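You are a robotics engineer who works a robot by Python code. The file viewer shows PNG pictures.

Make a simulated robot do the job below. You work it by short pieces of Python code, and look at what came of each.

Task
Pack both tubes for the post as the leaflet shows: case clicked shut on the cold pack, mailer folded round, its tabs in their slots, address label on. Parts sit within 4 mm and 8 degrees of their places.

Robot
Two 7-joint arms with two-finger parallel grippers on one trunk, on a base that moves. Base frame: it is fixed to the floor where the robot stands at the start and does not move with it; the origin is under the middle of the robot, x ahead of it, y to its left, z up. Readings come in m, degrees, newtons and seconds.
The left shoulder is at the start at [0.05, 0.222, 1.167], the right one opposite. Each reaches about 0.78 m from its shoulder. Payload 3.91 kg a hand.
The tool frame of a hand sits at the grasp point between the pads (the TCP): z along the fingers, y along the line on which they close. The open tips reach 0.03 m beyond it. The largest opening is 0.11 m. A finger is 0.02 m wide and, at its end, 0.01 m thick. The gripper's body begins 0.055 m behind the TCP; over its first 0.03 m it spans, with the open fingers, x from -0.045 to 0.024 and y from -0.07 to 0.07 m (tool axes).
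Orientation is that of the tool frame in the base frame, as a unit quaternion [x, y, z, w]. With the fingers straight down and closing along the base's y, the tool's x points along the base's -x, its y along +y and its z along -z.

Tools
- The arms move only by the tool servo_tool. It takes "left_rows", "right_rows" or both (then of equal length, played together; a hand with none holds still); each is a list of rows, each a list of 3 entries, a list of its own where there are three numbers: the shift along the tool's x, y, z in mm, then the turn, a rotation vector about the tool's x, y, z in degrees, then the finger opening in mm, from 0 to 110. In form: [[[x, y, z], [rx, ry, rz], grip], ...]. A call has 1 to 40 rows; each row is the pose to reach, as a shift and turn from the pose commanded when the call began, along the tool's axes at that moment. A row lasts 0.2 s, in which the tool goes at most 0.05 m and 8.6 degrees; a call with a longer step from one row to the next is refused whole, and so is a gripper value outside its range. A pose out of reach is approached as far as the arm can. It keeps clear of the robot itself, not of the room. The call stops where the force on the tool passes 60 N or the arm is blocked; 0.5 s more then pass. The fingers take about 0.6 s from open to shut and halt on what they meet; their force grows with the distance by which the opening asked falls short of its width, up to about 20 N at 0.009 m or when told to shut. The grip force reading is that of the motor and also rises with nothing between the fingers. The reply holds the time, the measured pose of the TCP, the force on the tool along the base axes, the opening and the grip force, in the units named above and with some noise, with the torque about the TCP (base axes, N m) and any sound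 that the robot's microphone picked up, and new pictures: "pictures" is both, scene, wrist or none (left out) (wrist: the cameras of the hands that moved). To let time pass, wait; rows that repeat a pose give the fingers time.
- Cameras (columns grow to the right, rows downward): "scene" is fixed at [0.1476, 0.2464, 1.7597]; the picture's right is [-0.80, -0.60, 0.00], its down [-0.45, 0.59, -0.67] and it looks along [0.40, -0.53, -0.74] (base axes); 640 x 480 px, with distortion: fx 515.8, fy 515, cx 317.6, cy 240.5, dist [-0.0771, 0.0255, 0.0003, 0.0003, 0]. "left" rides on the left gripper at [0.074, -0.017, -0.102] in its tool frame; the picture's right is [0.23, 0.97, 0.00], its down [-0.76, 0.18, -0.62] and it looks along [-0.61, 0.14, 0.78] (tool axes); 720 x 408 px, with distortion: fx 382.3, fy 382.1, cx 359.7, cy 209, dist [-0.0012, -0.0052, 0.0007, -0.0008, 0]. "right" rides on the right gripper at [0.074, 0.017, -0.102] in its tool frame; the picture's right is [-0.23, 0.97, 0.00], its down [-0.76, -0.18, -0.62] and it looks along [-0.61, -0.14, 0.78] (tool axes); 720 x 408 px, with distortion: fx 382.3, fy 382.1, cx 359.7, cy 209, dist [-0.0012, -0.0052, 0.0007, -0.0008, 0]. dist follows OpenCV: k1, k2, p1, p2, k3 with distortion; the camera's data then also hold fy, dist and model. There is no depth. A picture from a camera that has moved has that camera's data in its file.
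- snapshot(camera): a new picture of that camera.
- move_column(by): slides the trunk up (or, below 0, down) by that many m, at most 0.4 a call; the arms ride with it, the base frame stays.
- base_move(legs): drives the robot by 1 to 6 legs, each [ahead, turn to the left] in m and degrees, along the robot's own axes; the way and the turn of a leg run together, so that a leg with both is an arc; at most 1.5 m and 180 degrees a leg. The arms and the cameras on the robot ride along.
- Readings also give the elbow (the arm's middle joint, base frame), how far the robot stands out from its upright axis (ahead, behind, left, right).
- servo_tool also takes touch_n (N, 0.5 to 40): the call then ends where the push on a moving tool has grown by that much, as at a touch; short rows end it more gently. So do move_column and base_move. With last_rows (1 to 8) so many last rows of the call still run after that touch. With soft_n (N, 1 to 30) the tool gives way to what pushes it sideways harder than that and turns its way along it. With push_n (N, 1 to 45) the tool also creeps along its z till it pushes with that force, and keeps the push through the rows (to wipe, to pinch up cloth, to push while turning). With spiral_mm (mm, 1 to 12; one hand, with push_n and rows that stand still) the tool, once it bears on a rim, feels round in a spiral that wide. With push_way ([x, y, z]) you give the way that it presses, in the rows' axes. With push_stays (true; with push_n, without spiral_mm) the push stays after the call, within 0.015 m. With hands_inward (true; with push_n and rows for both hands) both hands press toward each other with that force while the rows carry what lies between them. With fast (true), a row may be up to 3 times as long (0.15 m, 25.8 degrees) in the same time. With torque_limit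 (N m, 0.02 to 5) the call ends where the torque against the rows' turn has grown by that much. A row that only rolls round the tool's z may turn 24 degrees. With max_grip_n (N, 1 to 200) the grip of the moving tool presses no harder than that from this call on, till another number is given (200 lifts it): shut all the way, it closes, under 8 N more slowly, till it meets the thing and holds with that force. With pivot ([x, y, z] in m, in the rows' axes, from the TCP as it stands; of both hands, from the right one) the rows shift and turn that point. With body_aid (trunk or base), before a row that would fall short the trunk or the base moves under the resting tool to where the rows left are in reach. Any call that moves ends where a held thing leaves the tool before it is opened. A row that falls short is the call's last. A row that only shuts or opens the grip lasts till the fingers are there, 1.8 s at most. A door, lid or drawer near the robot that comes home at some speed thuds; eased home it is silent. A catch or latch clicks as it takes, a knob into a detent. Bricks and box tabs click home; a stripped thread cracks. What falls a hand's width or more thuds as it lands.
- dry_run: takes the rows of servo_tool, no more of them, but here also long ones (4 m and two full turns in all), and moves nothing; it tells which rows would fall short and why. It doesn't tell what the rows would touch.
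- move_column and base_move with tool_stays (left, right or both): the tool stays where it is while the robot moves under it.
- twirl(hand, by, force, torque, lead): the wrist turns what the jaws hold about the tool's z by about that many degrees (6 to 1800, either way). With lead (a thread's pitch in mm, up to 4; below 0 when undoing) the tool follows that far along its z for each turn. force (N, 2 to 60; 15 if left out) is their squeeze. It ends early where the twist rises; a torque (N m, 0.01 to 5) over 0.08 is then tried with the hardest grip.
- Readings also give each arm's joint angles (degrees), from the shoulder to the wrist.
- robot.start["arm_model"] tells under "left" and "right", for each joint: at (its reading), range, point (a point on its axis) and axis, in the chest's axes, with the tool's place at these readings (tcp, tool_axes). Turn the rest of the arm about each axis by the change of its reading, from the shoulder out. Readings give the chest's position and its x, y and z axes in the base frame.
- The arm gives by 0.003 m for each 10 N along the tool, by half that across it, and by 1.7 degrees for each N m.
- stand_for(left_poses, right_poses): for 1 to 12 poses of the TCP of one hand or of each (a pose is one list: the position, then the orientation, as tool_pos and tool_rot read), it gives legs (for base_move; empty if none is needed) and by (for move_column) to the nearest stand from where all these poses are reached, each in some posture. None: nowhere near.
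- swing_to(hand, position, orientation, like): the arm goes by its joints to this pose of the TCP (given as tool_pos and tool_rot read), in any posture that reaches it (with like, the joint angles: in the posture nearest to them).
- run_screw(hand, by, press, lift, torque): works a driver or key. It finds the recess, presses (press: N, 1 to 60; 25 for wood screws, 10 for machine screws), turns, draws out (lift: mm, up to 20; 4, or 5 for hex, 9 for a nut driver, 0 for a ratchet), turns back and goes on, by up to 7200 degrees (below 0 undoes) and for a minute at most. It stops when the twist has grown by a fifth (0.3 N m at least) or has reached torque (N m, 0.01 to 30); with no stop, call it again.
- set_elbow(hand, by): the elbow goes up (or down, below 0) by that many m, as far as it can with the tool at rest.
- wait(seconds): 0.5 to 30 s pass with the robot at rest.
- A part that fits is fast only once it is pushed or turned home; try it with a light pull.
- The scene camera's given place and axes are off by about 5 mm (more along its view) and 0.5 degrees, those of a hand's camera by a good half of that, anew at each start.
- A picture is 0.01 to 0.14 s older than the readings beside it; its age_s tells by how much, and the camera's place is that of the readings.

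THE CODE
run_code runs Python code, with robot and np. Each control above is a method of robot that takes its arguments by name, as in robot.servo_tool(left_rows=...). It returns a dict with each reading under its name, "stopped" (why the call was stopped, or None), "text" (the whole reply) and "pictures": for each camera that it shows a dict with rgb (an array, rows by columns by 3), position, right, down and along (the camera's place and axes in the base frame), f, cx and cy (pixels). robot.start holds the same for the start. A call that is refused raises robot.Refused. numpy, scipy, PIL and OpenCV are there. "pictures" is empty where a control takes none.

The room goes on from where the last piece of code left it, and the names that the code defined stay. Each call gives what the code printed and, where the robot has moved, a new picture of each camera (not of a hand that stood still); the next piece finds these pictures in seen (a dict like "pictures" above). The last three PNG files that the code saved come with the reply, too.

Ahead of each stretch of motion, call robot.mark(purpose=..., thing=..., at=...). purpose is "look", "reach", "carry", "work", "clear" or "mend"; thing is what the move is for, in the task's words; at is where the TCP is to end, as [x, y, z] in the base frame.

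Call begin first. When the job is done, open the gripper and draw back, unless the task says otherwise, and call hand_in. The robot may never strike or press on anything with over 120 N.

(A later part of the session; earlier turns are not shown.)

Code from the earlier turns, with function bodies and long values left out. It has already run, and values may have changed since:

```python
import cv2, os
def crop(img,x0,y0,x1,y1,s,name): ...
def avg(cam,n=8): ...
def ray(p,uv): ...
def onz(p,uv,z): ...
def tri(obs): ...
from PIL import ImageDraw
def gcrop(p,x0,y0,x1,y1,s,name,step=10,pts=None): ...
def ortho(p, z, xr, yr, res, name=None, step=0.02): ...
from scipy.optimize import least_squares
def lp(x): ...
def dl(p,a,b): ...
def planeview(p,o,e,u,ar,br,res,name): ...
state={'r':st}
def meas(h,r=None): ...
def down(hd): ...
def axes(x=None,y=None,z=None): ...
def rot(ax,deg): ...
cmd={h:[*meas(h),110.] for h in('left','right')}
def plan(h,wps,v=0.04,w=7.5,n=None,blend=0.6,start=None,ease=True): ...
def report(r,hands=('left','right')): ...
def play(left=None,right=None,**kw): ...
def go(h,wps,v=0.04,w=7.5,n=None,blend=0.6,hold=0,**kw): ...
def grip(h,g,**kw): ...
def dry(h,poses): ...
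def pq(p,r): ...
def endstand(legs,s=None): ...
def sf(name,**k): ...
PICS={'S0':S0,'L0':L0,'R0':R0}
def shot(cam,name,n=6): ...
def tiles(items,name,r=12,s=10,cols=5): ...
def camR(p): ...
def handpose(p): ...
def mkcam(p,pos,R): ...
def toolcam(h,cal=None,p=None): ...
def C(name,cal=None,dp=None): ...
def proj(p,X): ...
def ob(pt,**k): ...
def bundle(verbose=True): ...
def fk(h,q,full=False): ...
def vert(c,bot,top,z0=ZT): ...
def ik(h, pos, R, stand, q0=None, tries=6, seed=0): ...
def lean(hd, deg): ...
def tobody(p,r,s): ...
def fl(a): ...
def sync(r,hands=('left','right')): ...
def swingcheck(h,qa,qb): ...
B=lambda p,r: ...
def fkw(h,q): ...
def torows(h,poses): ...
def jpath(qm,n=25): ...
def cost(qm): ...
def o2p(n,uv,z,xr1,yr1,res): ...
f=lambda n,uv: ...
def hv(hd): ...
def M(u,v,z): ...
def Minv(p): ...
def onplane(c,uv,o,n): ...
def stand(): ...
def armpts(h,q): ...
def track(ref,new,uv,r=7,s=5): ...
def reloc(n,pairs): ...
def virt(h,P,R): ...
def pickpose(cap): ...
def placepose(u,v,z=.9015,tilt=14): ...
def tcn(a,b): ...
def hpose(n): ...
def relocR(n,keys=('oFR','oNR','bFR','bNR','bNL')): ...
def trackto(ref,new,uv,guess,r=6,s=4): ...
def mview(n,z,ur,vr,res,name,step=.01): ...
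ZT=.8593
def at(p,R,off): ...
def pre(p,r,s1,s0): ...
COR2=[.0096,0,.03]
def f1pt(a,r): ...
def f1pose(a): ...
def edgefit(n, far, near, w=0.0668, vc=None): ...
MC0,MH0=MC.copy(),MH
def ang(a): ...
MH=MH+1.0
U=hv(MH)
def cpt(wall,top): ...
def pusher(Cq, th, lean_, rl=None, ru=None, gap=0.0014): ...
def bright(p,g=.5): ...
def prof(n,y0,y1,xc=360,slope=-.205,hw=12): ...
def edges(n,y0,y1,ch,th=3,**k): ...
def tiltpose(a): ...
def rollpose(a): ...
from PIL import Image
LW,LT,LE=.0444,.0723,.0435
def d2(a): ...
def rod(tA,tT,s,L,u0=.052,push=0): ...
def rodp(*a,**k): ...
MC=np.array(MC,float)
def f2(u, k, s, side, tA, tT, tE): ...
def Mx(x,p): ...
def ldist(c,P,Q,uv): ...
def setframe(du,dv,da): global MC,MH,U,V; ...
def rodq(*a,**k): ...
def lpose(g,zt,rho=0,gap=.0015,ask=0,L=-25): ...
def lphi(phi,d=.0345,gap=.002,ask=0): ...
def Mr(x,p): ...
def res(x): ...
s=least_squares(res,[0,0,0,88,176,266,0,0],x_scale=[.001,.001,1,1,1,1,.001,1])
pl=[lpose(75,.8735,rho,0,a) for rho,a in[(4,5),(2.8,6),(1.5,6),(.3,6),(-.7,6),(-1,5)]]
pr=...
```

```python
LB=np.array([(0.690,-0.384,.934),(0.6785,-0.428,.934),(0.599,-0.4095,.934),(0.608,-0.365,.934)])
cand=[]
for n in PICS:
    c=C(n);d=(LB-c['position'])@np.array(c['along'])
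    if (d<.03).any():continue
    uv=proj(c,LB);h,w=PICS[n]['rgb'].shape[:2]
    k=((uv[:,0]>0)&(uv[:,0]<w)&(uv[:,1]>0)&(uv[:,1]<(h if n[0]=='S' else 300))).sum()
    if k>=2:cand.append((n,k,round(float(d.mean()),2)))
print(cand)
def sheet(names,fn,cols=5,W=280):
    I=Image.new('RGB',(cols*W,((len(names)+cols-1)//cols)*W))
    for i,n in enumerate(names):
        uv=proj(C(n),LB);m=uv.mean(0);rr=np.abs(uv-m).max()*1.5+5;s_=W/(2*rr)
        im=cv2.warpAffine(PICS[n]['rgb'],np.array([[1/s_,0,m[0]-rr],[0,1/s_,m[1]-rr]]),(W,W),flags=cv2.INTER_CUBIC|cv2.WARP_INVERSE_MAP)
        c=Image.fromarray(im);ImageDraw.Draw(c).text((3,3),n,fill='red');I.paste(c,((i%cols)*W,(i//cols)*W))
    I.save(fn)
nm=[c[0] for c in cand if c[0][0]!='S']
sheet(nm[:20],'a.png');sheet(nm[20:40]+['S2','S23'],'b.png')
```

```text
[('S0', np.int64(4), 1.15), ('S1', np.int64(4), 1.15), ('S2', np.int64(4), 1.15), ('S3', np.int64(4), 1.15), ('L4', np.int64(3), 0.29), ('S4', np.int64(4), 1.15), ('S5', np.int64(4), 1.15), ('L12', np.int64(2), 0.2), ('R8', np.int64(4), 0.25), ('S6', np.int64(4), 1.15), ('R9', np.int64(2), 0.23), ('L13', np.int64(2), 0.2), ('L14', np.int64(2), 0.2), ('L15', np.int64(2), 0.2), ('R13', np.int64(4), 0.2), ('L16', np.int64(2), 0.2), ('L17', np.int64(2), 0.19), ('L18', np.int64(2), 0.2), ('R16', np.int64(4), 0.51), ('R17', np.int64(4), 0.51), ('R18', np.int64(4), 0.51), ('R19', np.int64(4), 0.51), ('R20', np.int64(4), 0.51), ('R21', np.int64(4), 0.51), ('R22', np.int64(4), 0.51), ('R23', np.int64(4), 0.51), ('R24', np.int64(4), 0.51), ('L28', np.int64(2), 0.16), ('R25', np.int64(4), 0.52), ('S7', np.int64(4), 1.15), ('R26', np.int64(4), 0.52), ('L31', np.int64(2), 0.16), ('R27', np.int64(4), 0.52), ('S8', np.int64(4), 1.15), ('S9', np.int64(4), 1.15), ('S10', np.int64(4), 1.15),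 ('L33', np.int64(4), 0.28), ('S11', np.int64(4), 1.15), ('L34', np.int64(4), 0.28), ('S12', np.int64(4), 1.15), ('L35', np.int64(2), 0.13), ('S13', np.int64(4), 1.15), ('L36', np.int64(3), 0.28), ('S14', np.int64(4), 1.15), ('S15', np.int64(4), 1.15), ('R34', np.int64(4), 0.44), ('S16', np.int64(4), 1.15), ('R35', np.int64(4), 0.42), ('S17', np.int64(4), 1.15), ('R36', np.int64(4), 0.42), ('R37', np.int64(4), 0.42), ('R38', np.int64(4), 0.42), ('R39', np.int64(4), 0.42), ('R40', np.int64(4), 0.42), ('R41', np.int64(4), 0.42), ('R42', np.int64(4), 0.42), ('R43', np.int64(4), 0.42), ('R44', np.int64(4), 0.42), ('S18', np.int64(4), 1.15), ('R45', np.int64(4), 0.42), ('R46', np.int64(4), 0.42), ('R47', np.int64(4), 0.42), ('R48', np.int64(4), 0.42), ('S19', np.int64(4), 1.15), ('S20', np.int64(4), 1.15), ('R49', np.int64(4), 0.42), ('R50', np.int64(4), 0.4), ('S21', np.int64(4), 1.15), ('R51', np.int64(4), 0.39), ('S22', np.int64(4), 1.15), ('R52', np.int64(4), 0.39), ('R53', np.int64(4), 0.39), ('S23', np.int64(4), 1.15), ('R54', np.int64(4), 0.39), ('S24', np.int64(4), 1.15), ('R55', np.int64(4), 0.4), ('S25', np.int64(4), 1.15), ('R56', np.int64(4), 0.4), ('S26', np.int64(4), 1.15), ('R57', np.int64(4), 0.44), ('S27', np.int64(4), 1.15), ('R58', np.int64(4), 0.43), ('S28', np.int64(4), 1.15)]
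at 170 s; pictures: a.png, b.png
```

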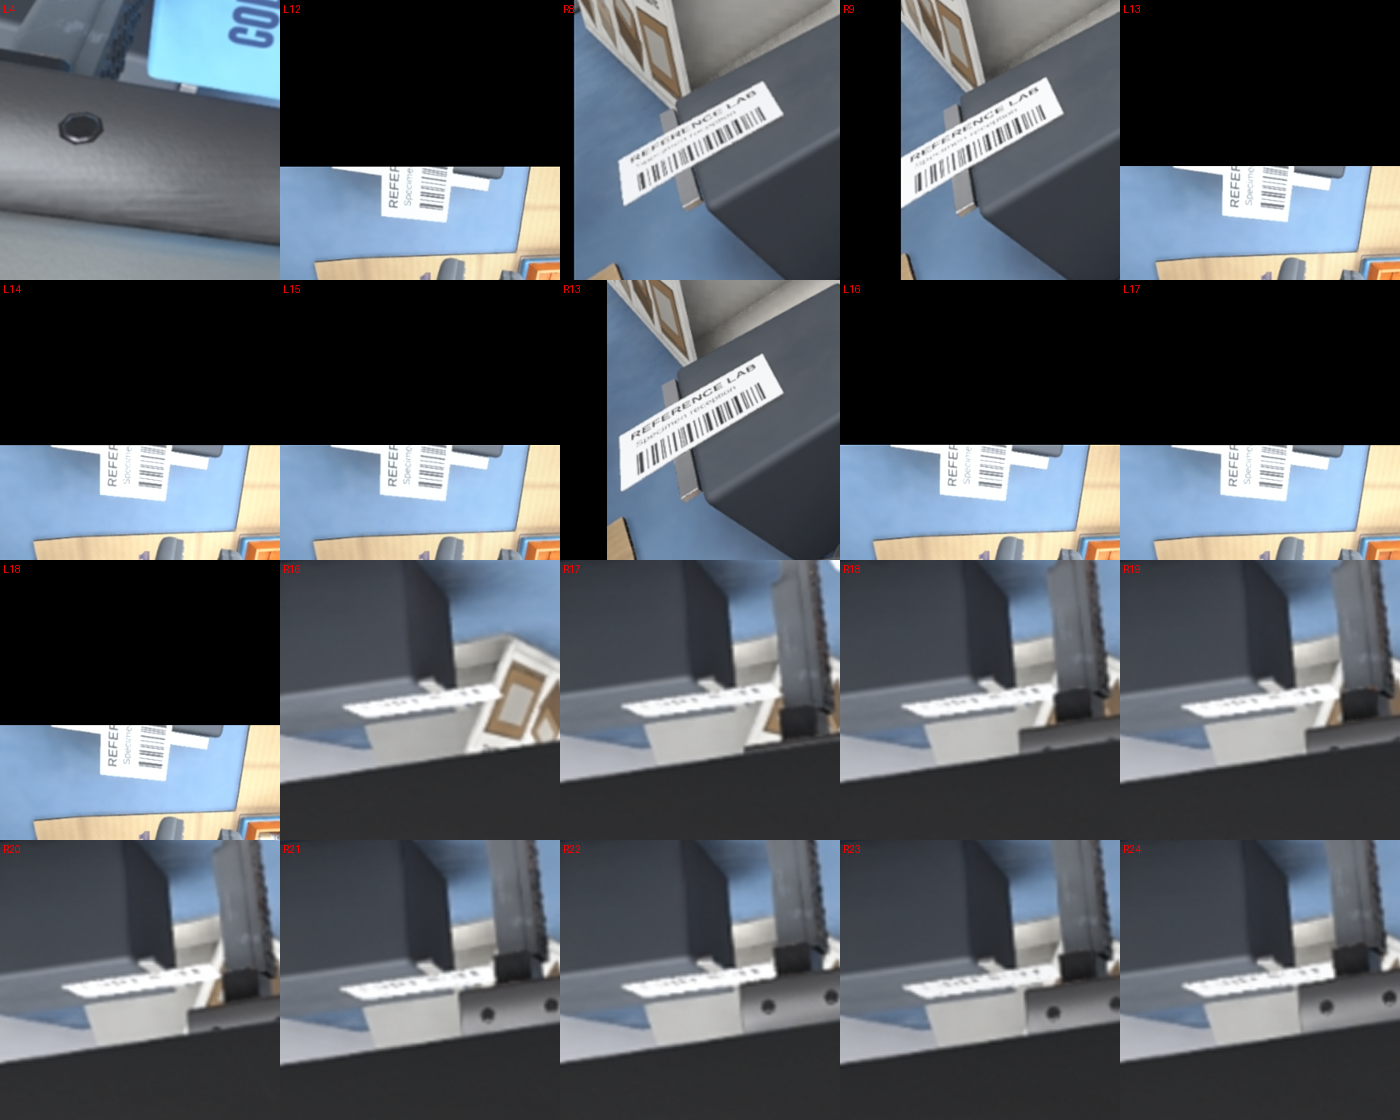

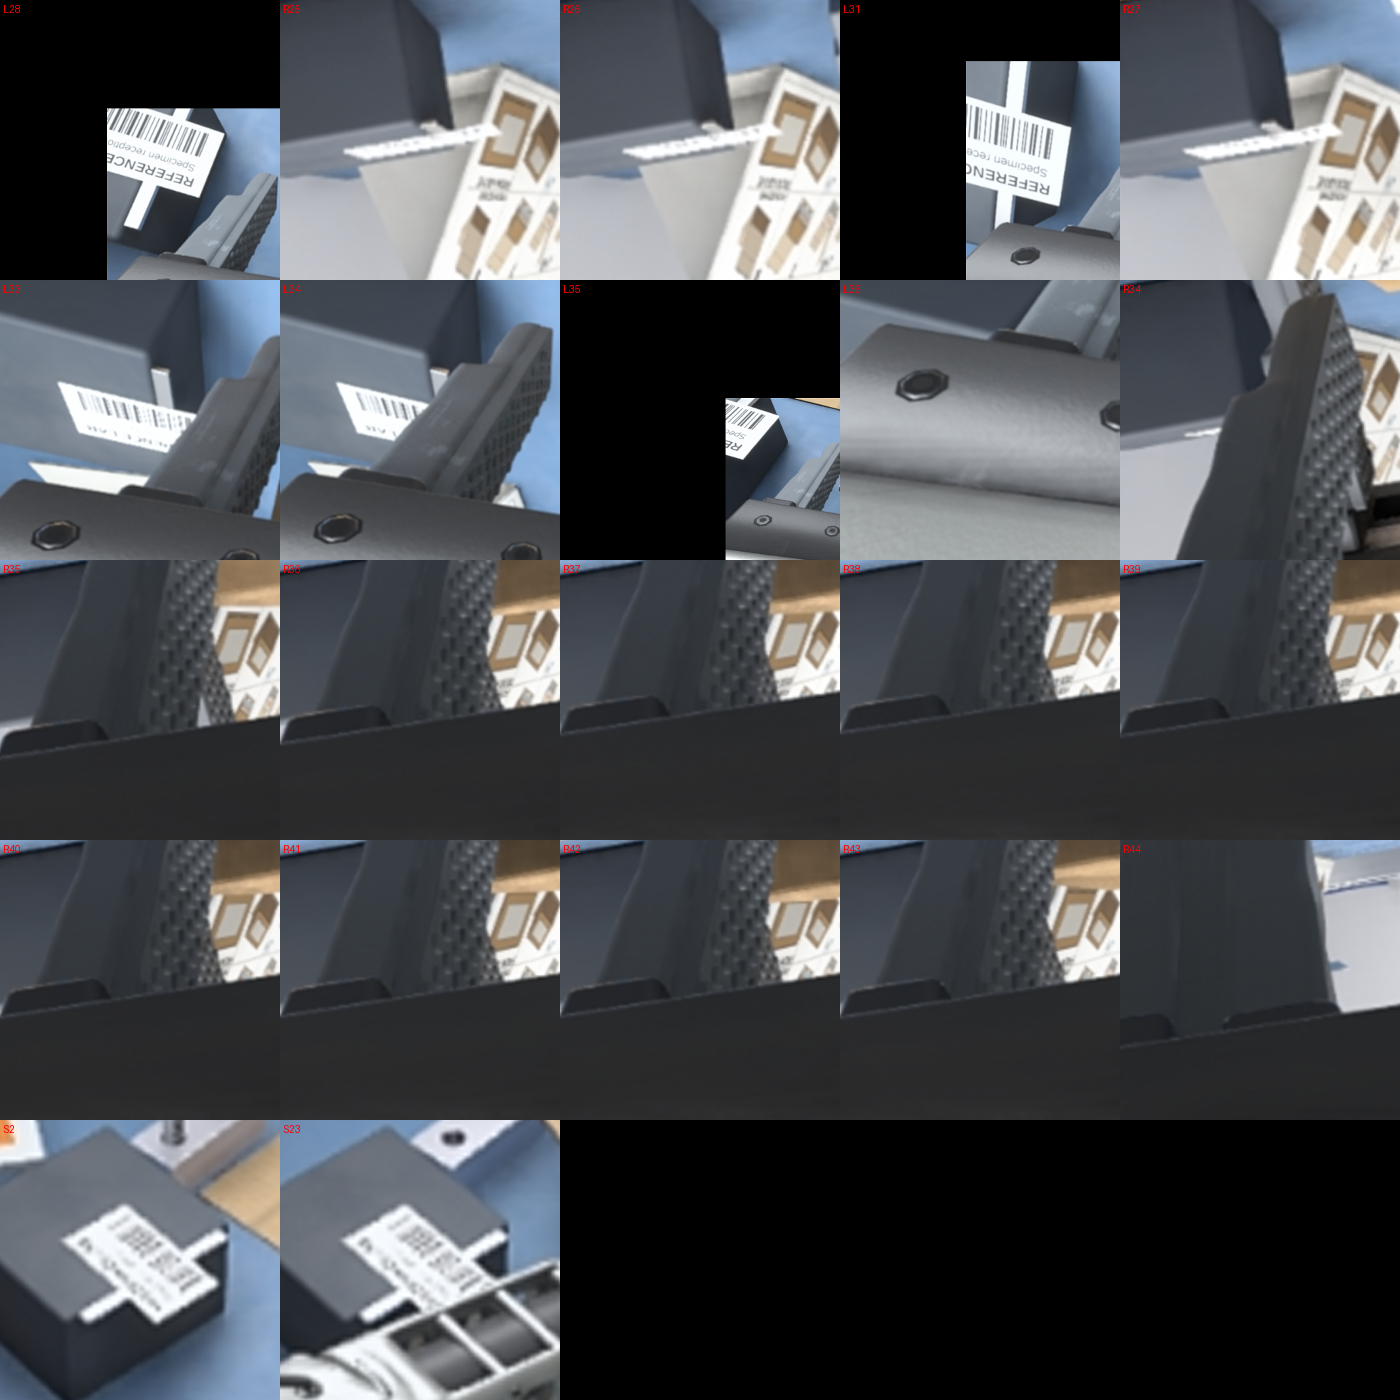

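```python
def fromsheet(n,xy,W=280):
    uv=proj(C(n),LB);m=uv.mean(0);rr=np.abs(uv-m).max()*1.5+5;s_=W/(2*rr)
    return m-rr+(np.array(xy)%W)/s_
# corners: 0 far-left,1 far-right,2 near-right,3 near-left
obs={0:[('R8',(764,81)),('R9',(1046,77)),('R13',(763,354)),('R16',(359,718))],
     1:[('R8',(783,113)),('R9',(1063,113)),('R13',(783,392)),('L33',(58,381)),('R16',(343,706))],
     2:[('R8',(624,205)),('R13',(621,491)),('L12',(445,222)),('L28',(224,135)),('L31',(1071,127)),('L35',(776,424))],
     3:[('R8',(619,161)),('R13',(620,436)),('L12',(381,215)),('L28',(200,198)),('L31',(1059,206)),('L35',(743,460))]}
obs={k:[(n,fromsheet(n,xy)) for n,xy in v] for k,v in obs.items()}
tiles([(PICS[n],uv) for v in obs.values() for n,uv in v],'a.png',r=9,s=10,cols=7)
for k,v in obs.items():
    print(k,tri([(C(n),uv) for n,uv in v]))
gcrop(R54,190,110,330,190,9,'b.png',10)
gcrop(R13,0,20,260,260,4,'c.png',20)
```

```text
0 (array([ 0.6864, -0.3881,  0.9367]), [array([-0.1, -0.5]), array([0.7, 0.3]), array([0.8, 0.8]), array([0.4, 0.4])])
1 (array([ 0.6771, -0.4235,  0.9341]), [array([-0.6,  0. ]), array([-0.2, -0.2]), array([-0.1,  0.6]), array([0.2, 0.7]), array([-0.7, -0.3])])
2 (array([ 0.599 , -0.406 ,  0.9328]), [array([ 0.7, -0.4]), array([2.4, 0.8]), array([-2.4, -2.9]), array([0.1, 0.4]), array([1.7, 4.7]), array([ 5.9, -8.5])])
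3 (array([ 0.6087, -0.3641,  0.9338]), [array([-0.8, -0.7]), array([-0.8,  1.4]), array([-0.8, -1.6]), array([-1.5, -2.7]), array([1.5, 0.4]), array([-0.1,  2.2])])
at 170 s; pictures: a.png, b.png, c.png
```

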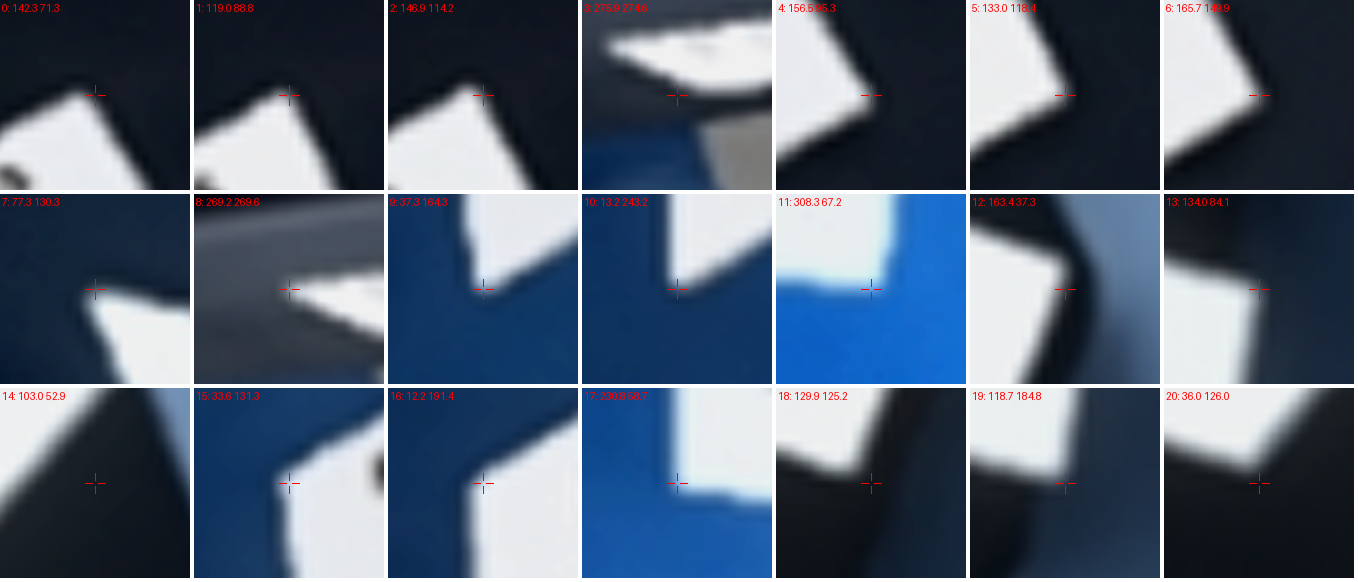

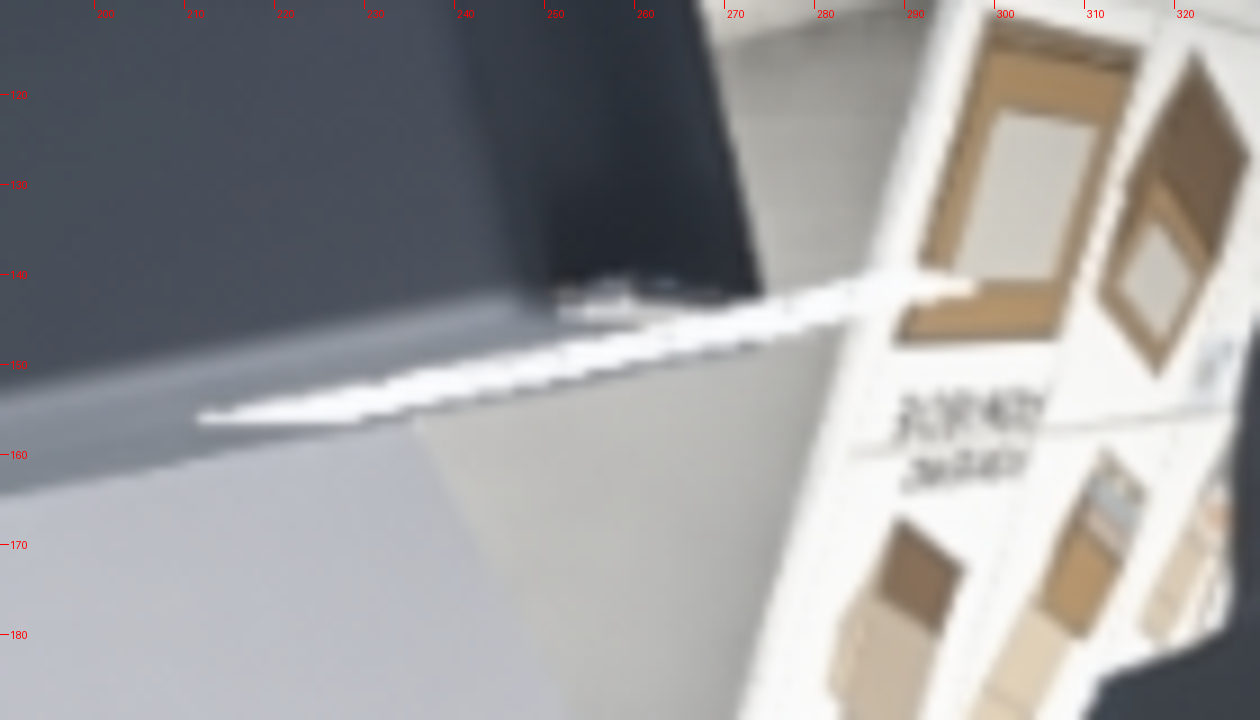

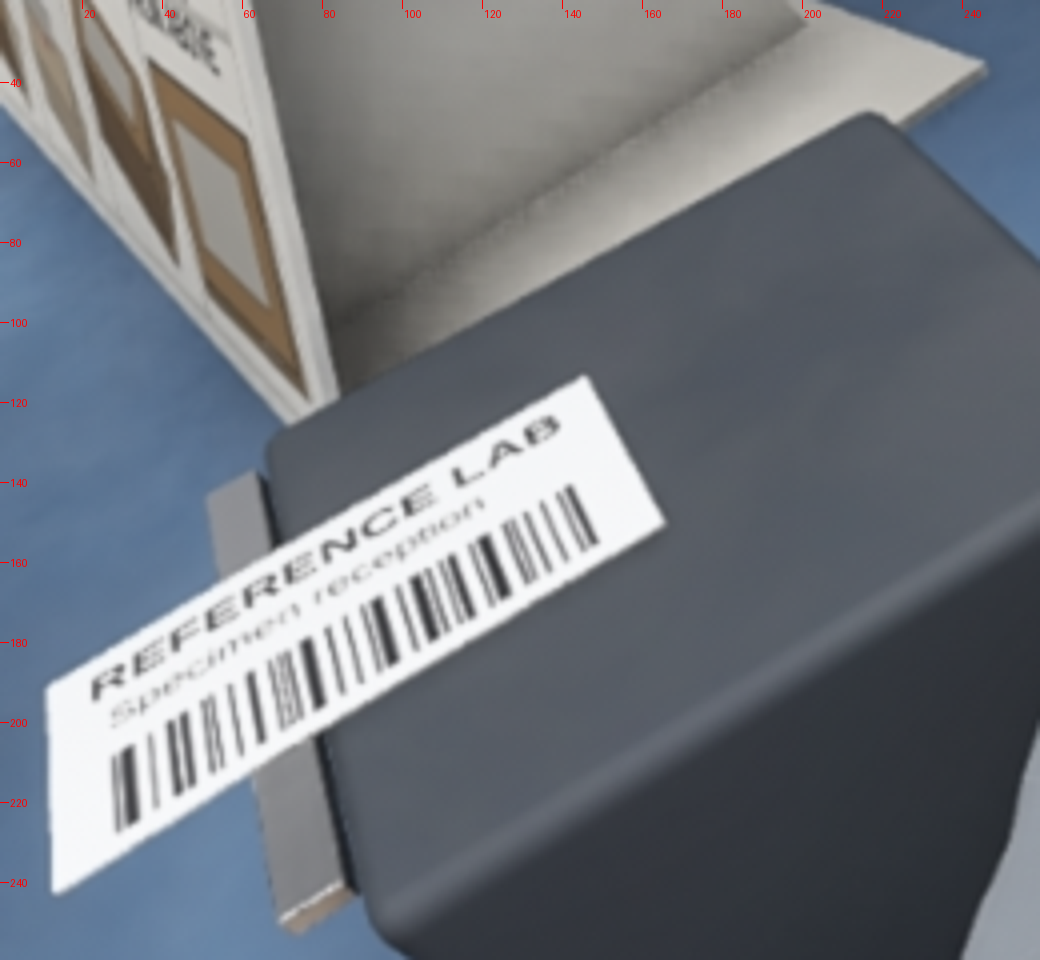

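```python
O=[(0,'R8',(141.3,70.6)),(0,'R9',(118.9,87.9)),(0,'R13',(145.9,112.9)),(0,'R16',(277.3,274.9)),(0,'R54',(228,156.8)),
   (1,'R8',(156.8,95.9)),(1,'R9',(133.5,118.8)),(1,'R13',(166.1,150.3)),(1,'L33',(76.2,130.3)),(1,'R16',(267.8,269.8)),(1,'R54',(210,156)),
   (2,'R8',(36.5,165)),(2,'R13',(12.4,243.8)),(2,'L12',(309.6,67.4)),(2,'L28',(163.6,34.5)),(2,'L31',(133.9,83.6)),(2,'R54',(288,139.5)),
   (3,'R8',(32.4,130.7)),(3,'R13',(10.6,191.4)),(3,'L12',(230.4,59.6)),(3,'L28',(128.5,124.5)),(3,'L31',(118.5,184.7)),(3,'L35',(35.7,124.6)),(3,'R54',(299,141.5))]
def lab(x): 
    a,b=hv(x[3]),hv(x[3]+90);return np.array([x[:3]+a*x[4]/2*i+b*x[5]/2*j+[0,0,x[6]*i] for i,j in[(1,1),(1,-1),(-1,-1),(-1,1)]])
names=sorted({n for _,n,_ in O});cams={n:C(n) for n in names}
def res(x):
    L=lab(x);d=x[7:].reshape(-1,3)
    return np.r_[np.concatenate([proj(cams[n],[L[k]+d[names.index(n)]])[0]-uv for k,n,uv in O])/.5,x[7:]/.001]
s=least_squares(res,[.643,-.395,.934,-13,.08,.044,0]+[0]*3*len(names),x_scale=[.001]*3+[1]+[.001]*(3+3*len(names)));LX=s.x[:7];print(LX,np.abs(s.fun).max());print(lab(LX))
# tear bar and dispenser top
print(tri([(C('R13'),(69,250)),(C('R54'),(259,143)),(C('L33'),fromsheet('L33',(169,372))),(C('L12'),fromsheet('L12',(488,191)))]))
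print(tri([(C('R13'),(85,240)),(C('R54'),(251.5,144)),(C('L33'),fromsheet('L33',(154,370)))]))
print(tri([(C('R13'),(96,249)),(C('R54'),(246,142.5)),(C('L33'),fromsheet('L33',(147,351)))]))
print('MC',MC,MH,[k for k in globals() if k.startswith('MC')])
q=state['r']['left_joint angles']
for L in(0,-8):
    g=LX[:3]-hv(LX[3])*.027
    print(ik('left',*at(g,lean(LX[3],L),[0,0,.0275]),stand(),q0=q))
    print(ik('left',*at(M(-.04,.025,.906),lean(-96,L),[0,0,.0275]),stand(),q0=q))
```

```text
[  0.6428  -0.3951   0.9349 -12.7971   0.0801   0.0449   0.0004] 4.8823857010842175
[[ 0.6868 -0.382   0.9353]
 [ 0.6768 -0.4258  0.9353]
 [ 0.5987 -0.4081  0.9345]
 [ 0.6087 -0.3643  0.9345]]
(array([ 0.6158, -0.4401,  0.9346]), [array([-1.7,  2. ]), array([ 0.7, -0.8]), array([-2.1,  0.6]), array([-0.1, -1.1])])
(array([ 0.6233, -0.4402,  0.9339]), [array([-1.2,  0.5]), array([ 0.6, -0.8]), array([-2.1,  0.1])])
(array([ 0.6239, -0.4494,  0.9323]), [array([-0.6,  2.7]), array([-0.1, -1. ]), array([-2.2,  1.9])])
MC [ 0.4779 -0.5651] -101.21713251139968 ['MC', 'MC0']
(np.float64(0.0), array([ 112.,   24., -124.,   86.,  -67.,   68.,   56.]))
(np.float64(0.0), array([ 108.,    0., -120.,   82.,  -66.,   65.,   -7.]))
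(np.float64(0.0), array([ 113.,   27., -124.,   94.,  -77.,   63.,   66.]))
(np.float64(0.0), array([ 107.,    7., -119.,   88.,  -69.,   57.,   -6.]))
at 170 s; pictures: none, as the robot has not moved
```

```python
print(MC0)
q=state['r']['right_joint angles']
NEW=(-.014,.026,4.5)
pts=[Mx(NEW,p) for p in[(.04,-.0375,.862),(-.04,-.0375,.862),(.058,-.0375,.906),(.0585,0,.862),(-.04,0,.906)]]+[lab(LX)[2]]
for dh,L,u,v,z in[(-22,50,.11,-.02,.92),(-20,52,.12,-.025,.925),(-18,55,.12,-.03,.93),(-18,50,.125,-.03,.93)]:
    P,R=at(M(u,v,z),lean(MH+dh,L),COR2);c=virt('right',P,R)
    print(dh,L,Minv(c['position']),proj(c,pts).round(0).tolist(),ik('right',P,R,stand(),q0=q))
```

```text
[ 0.4906 -0.5515  0.8624]
-22 50 [ 0.2364 -0.09    0.9541] [[390.0, 60.0], [442.0, 87.0], [388.0, 130.0], [321.0, 76.0], [409.0, 156.0], [403.0, 200.0]] (np.float64(0.0), array([ 44.,  73., -54., 113., -67.,  50., 126.]))
-20 52 [ 0.2498 -0.0909  0.9541] [[382.0, 55.0], [430.0, 80.0], [381.0, 122.0], [316.0, 70.0], [398.0, 146.0], [391.0, 189.0]] (np.float64(0.0), array([ 42.,  75., -53., 111., -60.,  52., 119.]))
-18 55 [ 0.2533 -0.0918  0.9515] [[366.0, 41.0], [414.0, 66.0], [365.0, 110.0], [300.0, 56.0], [383.0, 132.0], [375.0, 174.0]] (np.float64(0.0), array([ 43.,  76., -55., 110., -54.,  52., 112.]))
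-18 50 [ 0.256  -0.091   0.9641] [[373.0, 60.0], [419.0, 88.0], [371.0, 123.0], [309.0, 74.0], [388.0, 152.0], [381.0, 197.0]] (np.float64(0.0), array([ 44.,  75., -53., 111., -61.,  56., 119.]))
at 170 s; pictures: none, as the robot has not moved
```

```python
r=robot.wait(seconds=2);report(r)
pr=plan('right',[(cmd['right'][0]+[0,0,.018]+.003*U,None,0,3),(*at(M(.08,-.024,.925),lean(MH-21,49),COR2),30),(*at(M(.12,-.025,.925),lean(MH-20,52),COR2),110)],n=9)
a=lpose(75,.8715,0,0,6)
setframe(-.014,.018,4.5)
b=lpose(75,.8715,0,0,6)
pl=[a,a,a]+plan('left',[b],n=6,start=a)+[b]
robot.mark(purpose='carry',thing='parcel',at=fl(b[0]))
r=play(left=pl,right=pr)
robot.mark(purpose='clear',thing='parcel',at=fl(b[0]))
r=grip('left',92)
shot('right','R59');shot('left','L63');shot('scene','S29')
gcrop(R59,250,20,480,200,5.5,'a.png',20)
```

```text
t 171.8 stopped: None {'left_mean force': [1.69, 3.25, -3.5], 'right_mean force': [-4.7, -4.23, 15.81]}
  left [ 0.4802 -0.551   0.9024] err mm [-1.7 -0.5 -2.7] deg [ 0.2 -0.  -0.4] F [1.7, 4.0, -4.1] T [-0.01, -0.06, -0.06] open 0.0746 11.1 q [98.9, 12.3, -116.7, 96.3, -82.9, 39.9, -3.4]
  right [ 0.4397 -0.6177  0.9364] err mm [-0.1 -1.6  7.9] deg [ 0.1 -0.7 -0. ] F [-4.4, -3.5, 15.5] T [0.1, 0.0, 0.03] open 0.0002 16.0 q [50.3, 64.3, -62.1, 119.3, -86.3, 49.6, 147.4]
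t 174.1 stopped: None {"left joints allow a turn about the tool's z of": [170.0, -210.0], "right joints allow a turn about the tool's z of": [50.0, -300.0]}
  left [ 0.5001 -0.5397  0.9034] err mm [-1.9  0.5 -0.3] deg [ 0.3  0.3 -0.1] F [-1.6, 0.0, 3.2] T [0.11, -0.03, -0.05] open 0.0746 11.4 q [98.7, 14.7, -116.6, 95.2, -81.7, 40.3, -2.3]
  right [ 0.4203 -0.6939  0.9507] err mm [-0.5 -0.8 -0.3] deg [ 0.1 -0.2 -0. ] F [-0.3, -0.1, 0.3] T [0.01, 0.01, 0.02] open 0.1098 0.0 q [43.2, 75.2, -54.5, 111.3, -59.4, 50.9, 117.9]
t 174.6 stopped: None {'left_mean force': [-0.32, 0.24, 1.01], 'right_mean force': [0.04, -0.11, -0.18], "left joints allow a turn about the tool's z of": [170.0, -210.0]}
  left [ 0.5001 -0.5404  0.9018] err mm [-1.9 -0.2 -1.9] deg [ 0.3  0.3 -0.1] F [-0.6, -0.1, 0.3] T [-0.02, 0.0, 0.01] open 0.0925 0.1 q [98.6, 14.7, -116.8, 95.2, -81.9, 40.2, -2.2]
R59 cam in tool [ 0.0735  0.0183 -0.1025] [-0.6064 -0.1421  0.7823]
L63 cam in tool [ 0.0733 -0.0171 -0.1031] [-0.6057  0.1412  0.7831]
at 175 s; pictures: scene, right, left, a.png
```

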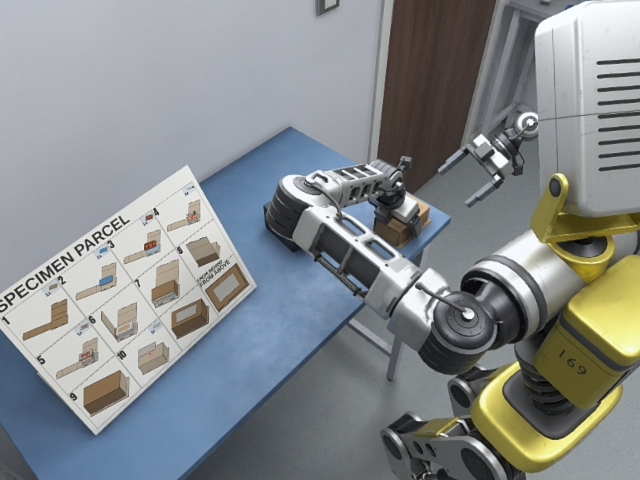

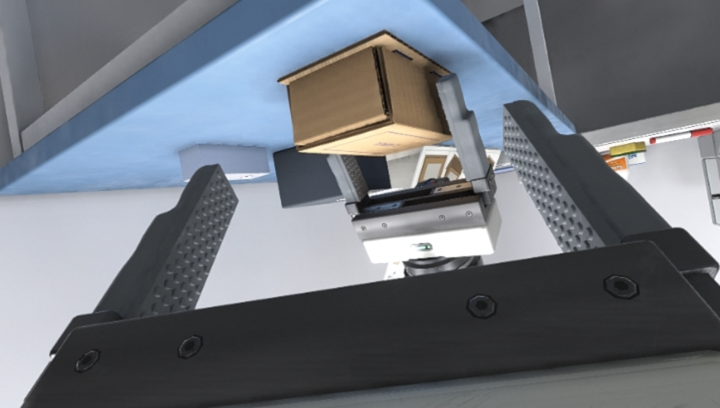

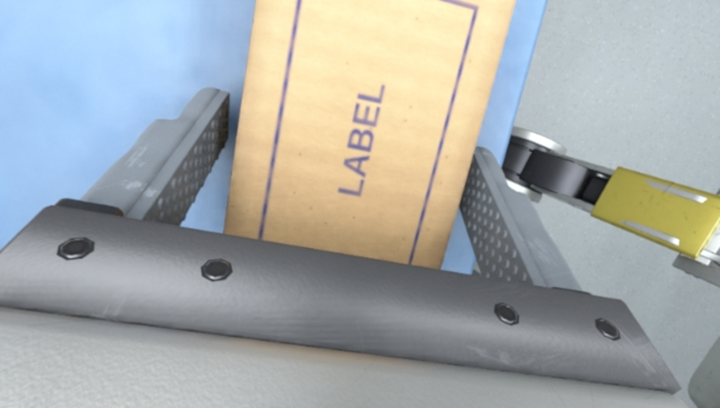

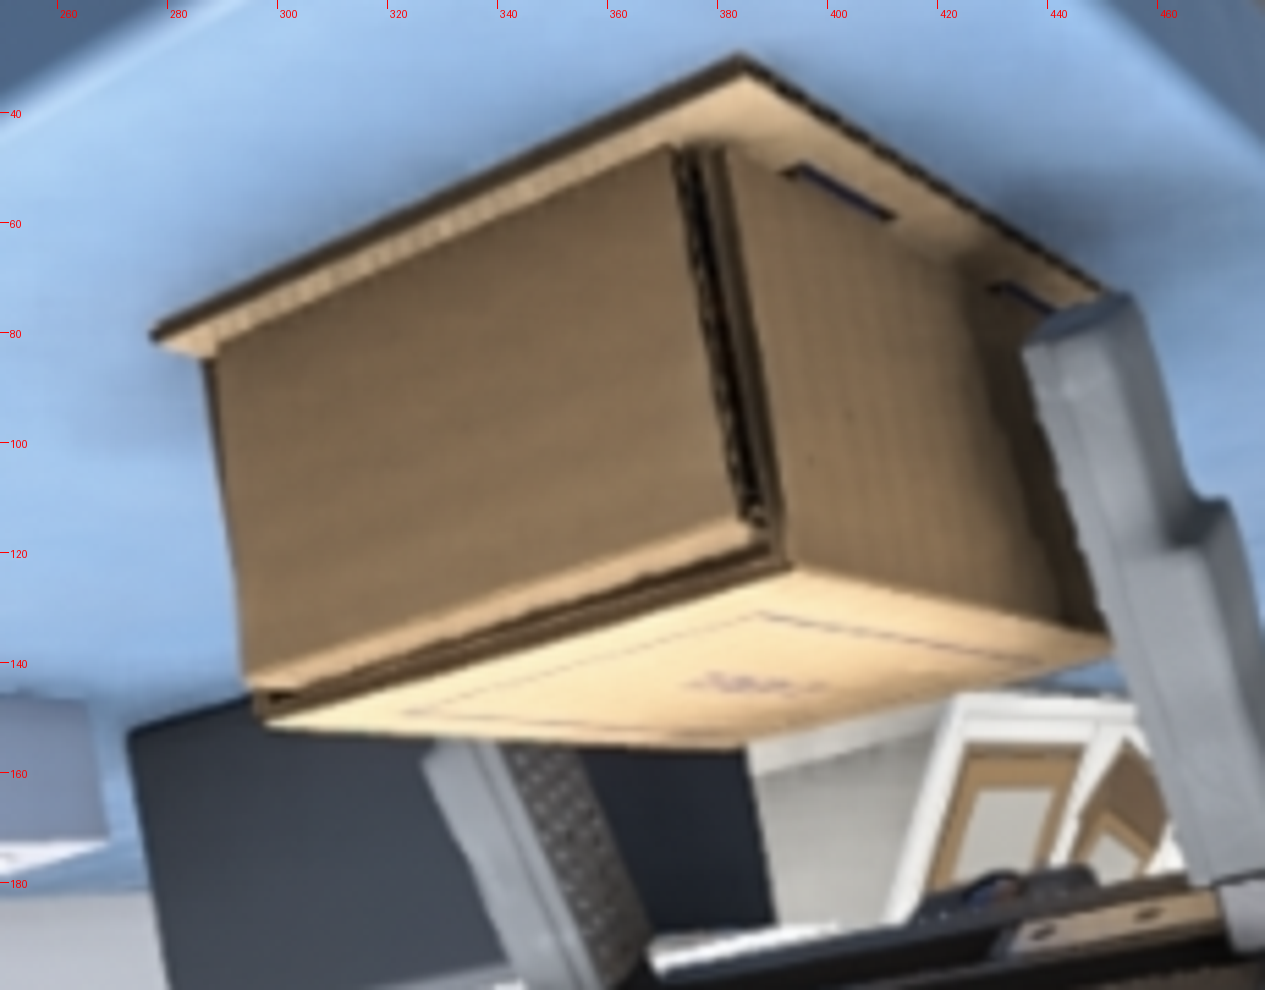

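```python
mview('R59',ZT+.0025,(-.01,.08),(-.055,.05),.00012,'a.png')
mview('L63',.906,(-.06,.07),(-.05,.05),.00012,'b.png')
c=C('R59')
for uv in[(372,46.5),(289,82),(385,33.5),(278,82)]:print(Minv(onz(c,uv,ZT+.0025)))
I=Image.new('RGB',(1440,816))
for i,n in enumerate(['R44','R45','R46','R47']):I.paste(Image.fromarray(PICS[n]['rgb']),((i%2)*720,(i//2)*408))
I.save('c.png')
```

```text
[[ 0.0563 -0.0316  0.8618]]
[[0.0581 0.0322 0.8618]]
[[ 0.0643 -0.0446  0.8618]]
[[0.0646 0.0359 0.8618]]
at 175 s; pictures: a.png, b.png, c.png
```

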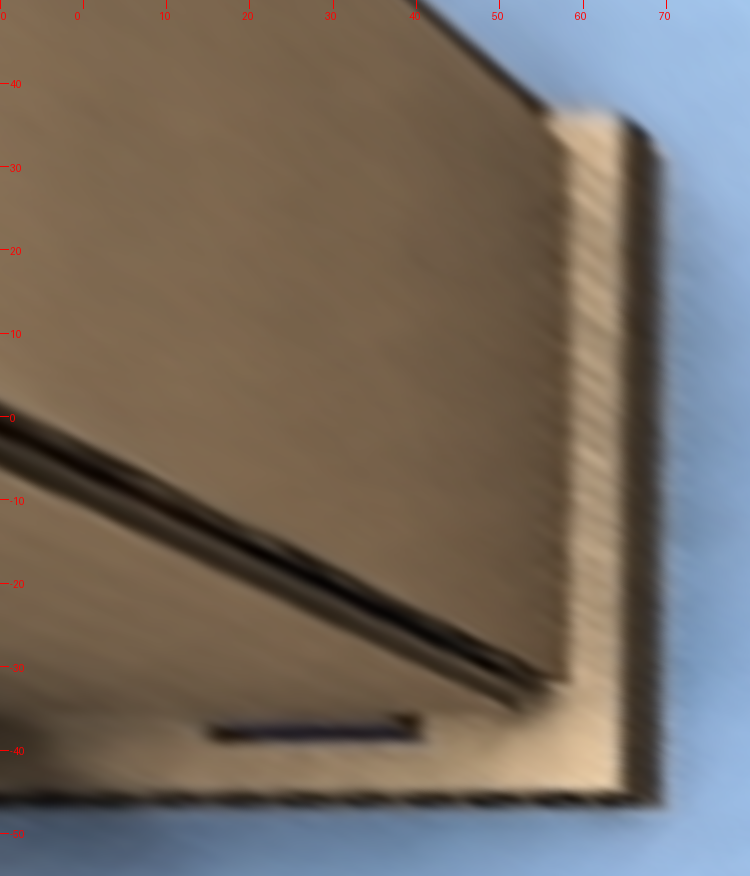

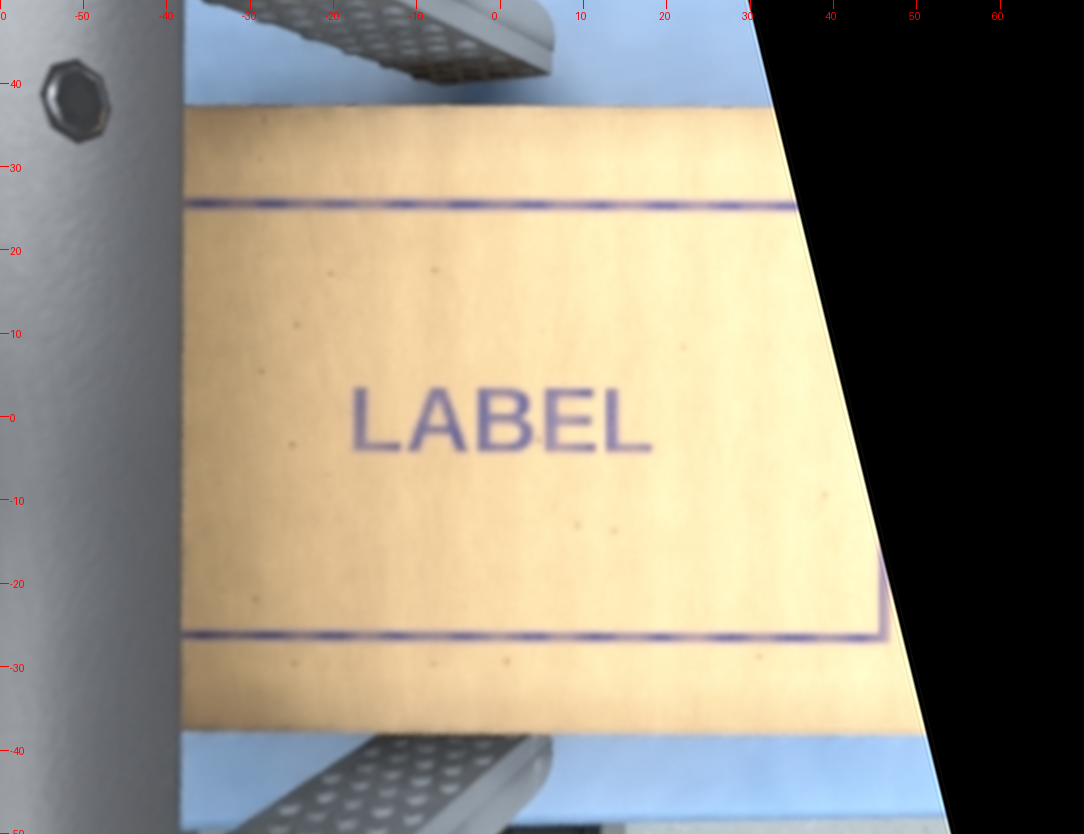

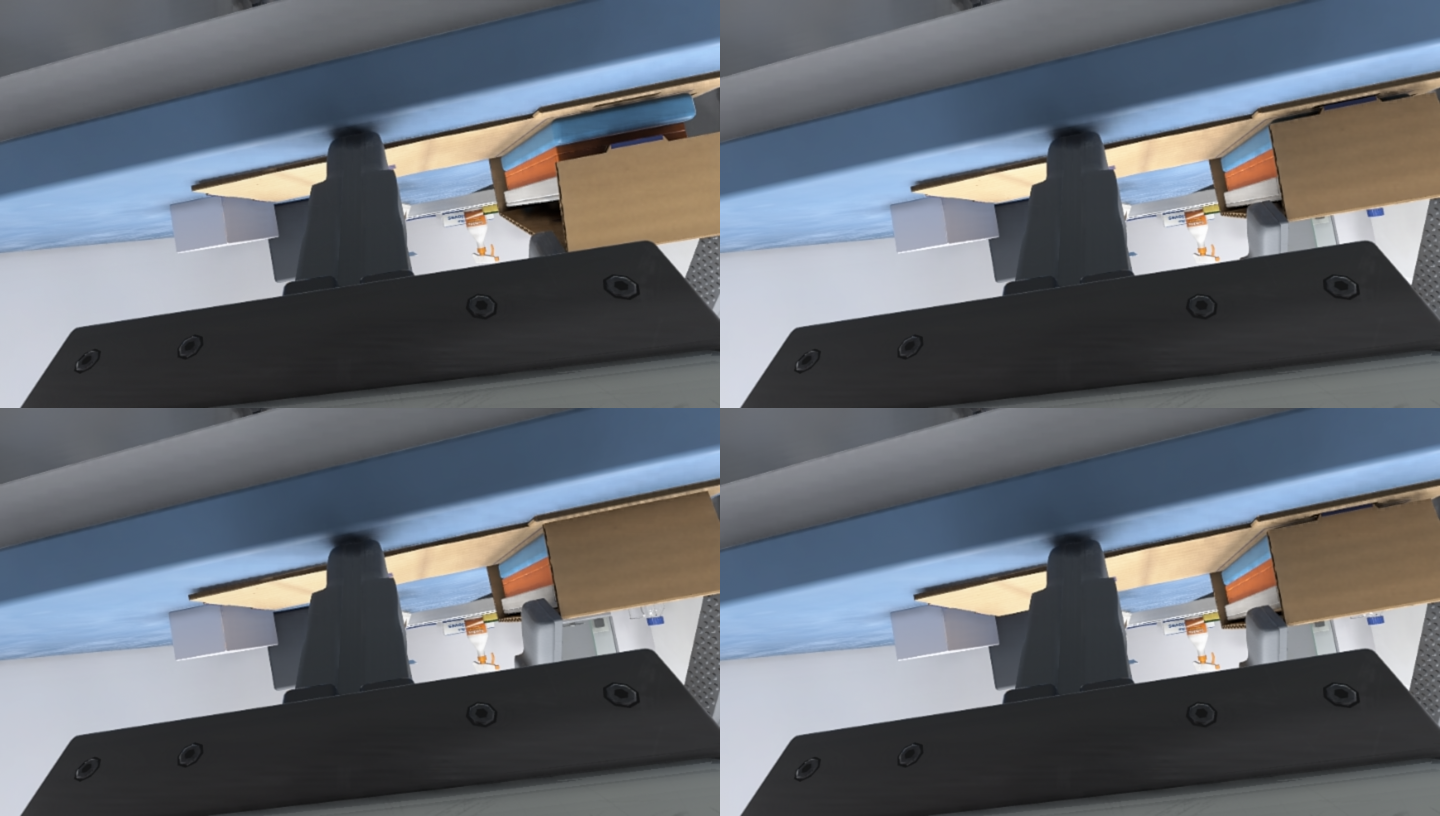

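```python
setframe(0,-.0005,-.1)
TIP=np.array([0,0,.03]);LH=LX[3]
G=LX[:3]-hv(LH)*.0305;G[2]=.9345
OFFP=np.array([.002,0,.002])
wps=[(cmd['left'][0]+[0,0,.052],lean(MH,-21),92,1.5),(*at([.55,-.475,.962],lean(-58,-11),TIP),78),(*at(G+OFFP+[0,0,.016],lean(LH,0),TIP),62)]
pl=plan('left',wps,v=.03)
for a in pl: print((a[0]+a[1].apply(TIP)),round(a[2]))
robot.mark(purpose='reach',thing='address label',at=fl(G+[0,0,.0275]))
r=play(left=pl)
shot('right','R60');shot('left','L64');shot('scene','S30')
gcrop(R60,300,140,480,260,7,'a.png',10)
```

```text
[ 0.5005 -0.5525  0.885 ] 92
[ 0.5007 -0.5518  0.9036] 92
[ 0.5018 -0.5494  0.9207] 92
[ 0.5076 -0.5409  0.9316] 90
[ 0.5162 -0.528   0.9381] 88
[ 0.5251 -0.5145  0.9442] 85
[ 0.5338 -0.5009  0.9503] 83
[ 0.5425 -0.4873  0.9563] 80
[ 0.5516 -0.4735  0.9603] 78
[ 0.5614 -0.4601  0.9602] 75
[ 0.5715 -0.4467  0.9588] 73
[ 0.5816 -0.4333  0.9573] 70
[ 0.5915 -0.42    0.9559] 68
[ 0.6014 -0.4067  0.9545] 65
[ 0.6111 -0.3936  0.9531] 63
[ 0.615  -0.3883  0.9525] 62
t 178.3 stopped: None {"left joints allow a turn about the tool's z of": [230.0, -120.0]}
  left [ 0.6144 -0.3885  0.9806] err mm [-0.6 -0.2 -1.9] deg [0.3 0.3 0.1] F [-0.6, -0.6, 0.3] T [0.03, 0.03, -0.01] open 0.0634 0.1 q [115.7, 23.4, -126.9, 86.2, -62.5, 68.3, 55.0]
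R60 cam in tool [ 0.0734  0.0183 -0.1025] [-0.6065 -0.1423  0.7823]
L64 cam in tool [ 0.0737 -0.0168 -0.1041] [-0.6075  0.1414  0.7816]
at 178 s; pictures: scene, left, a.png
```

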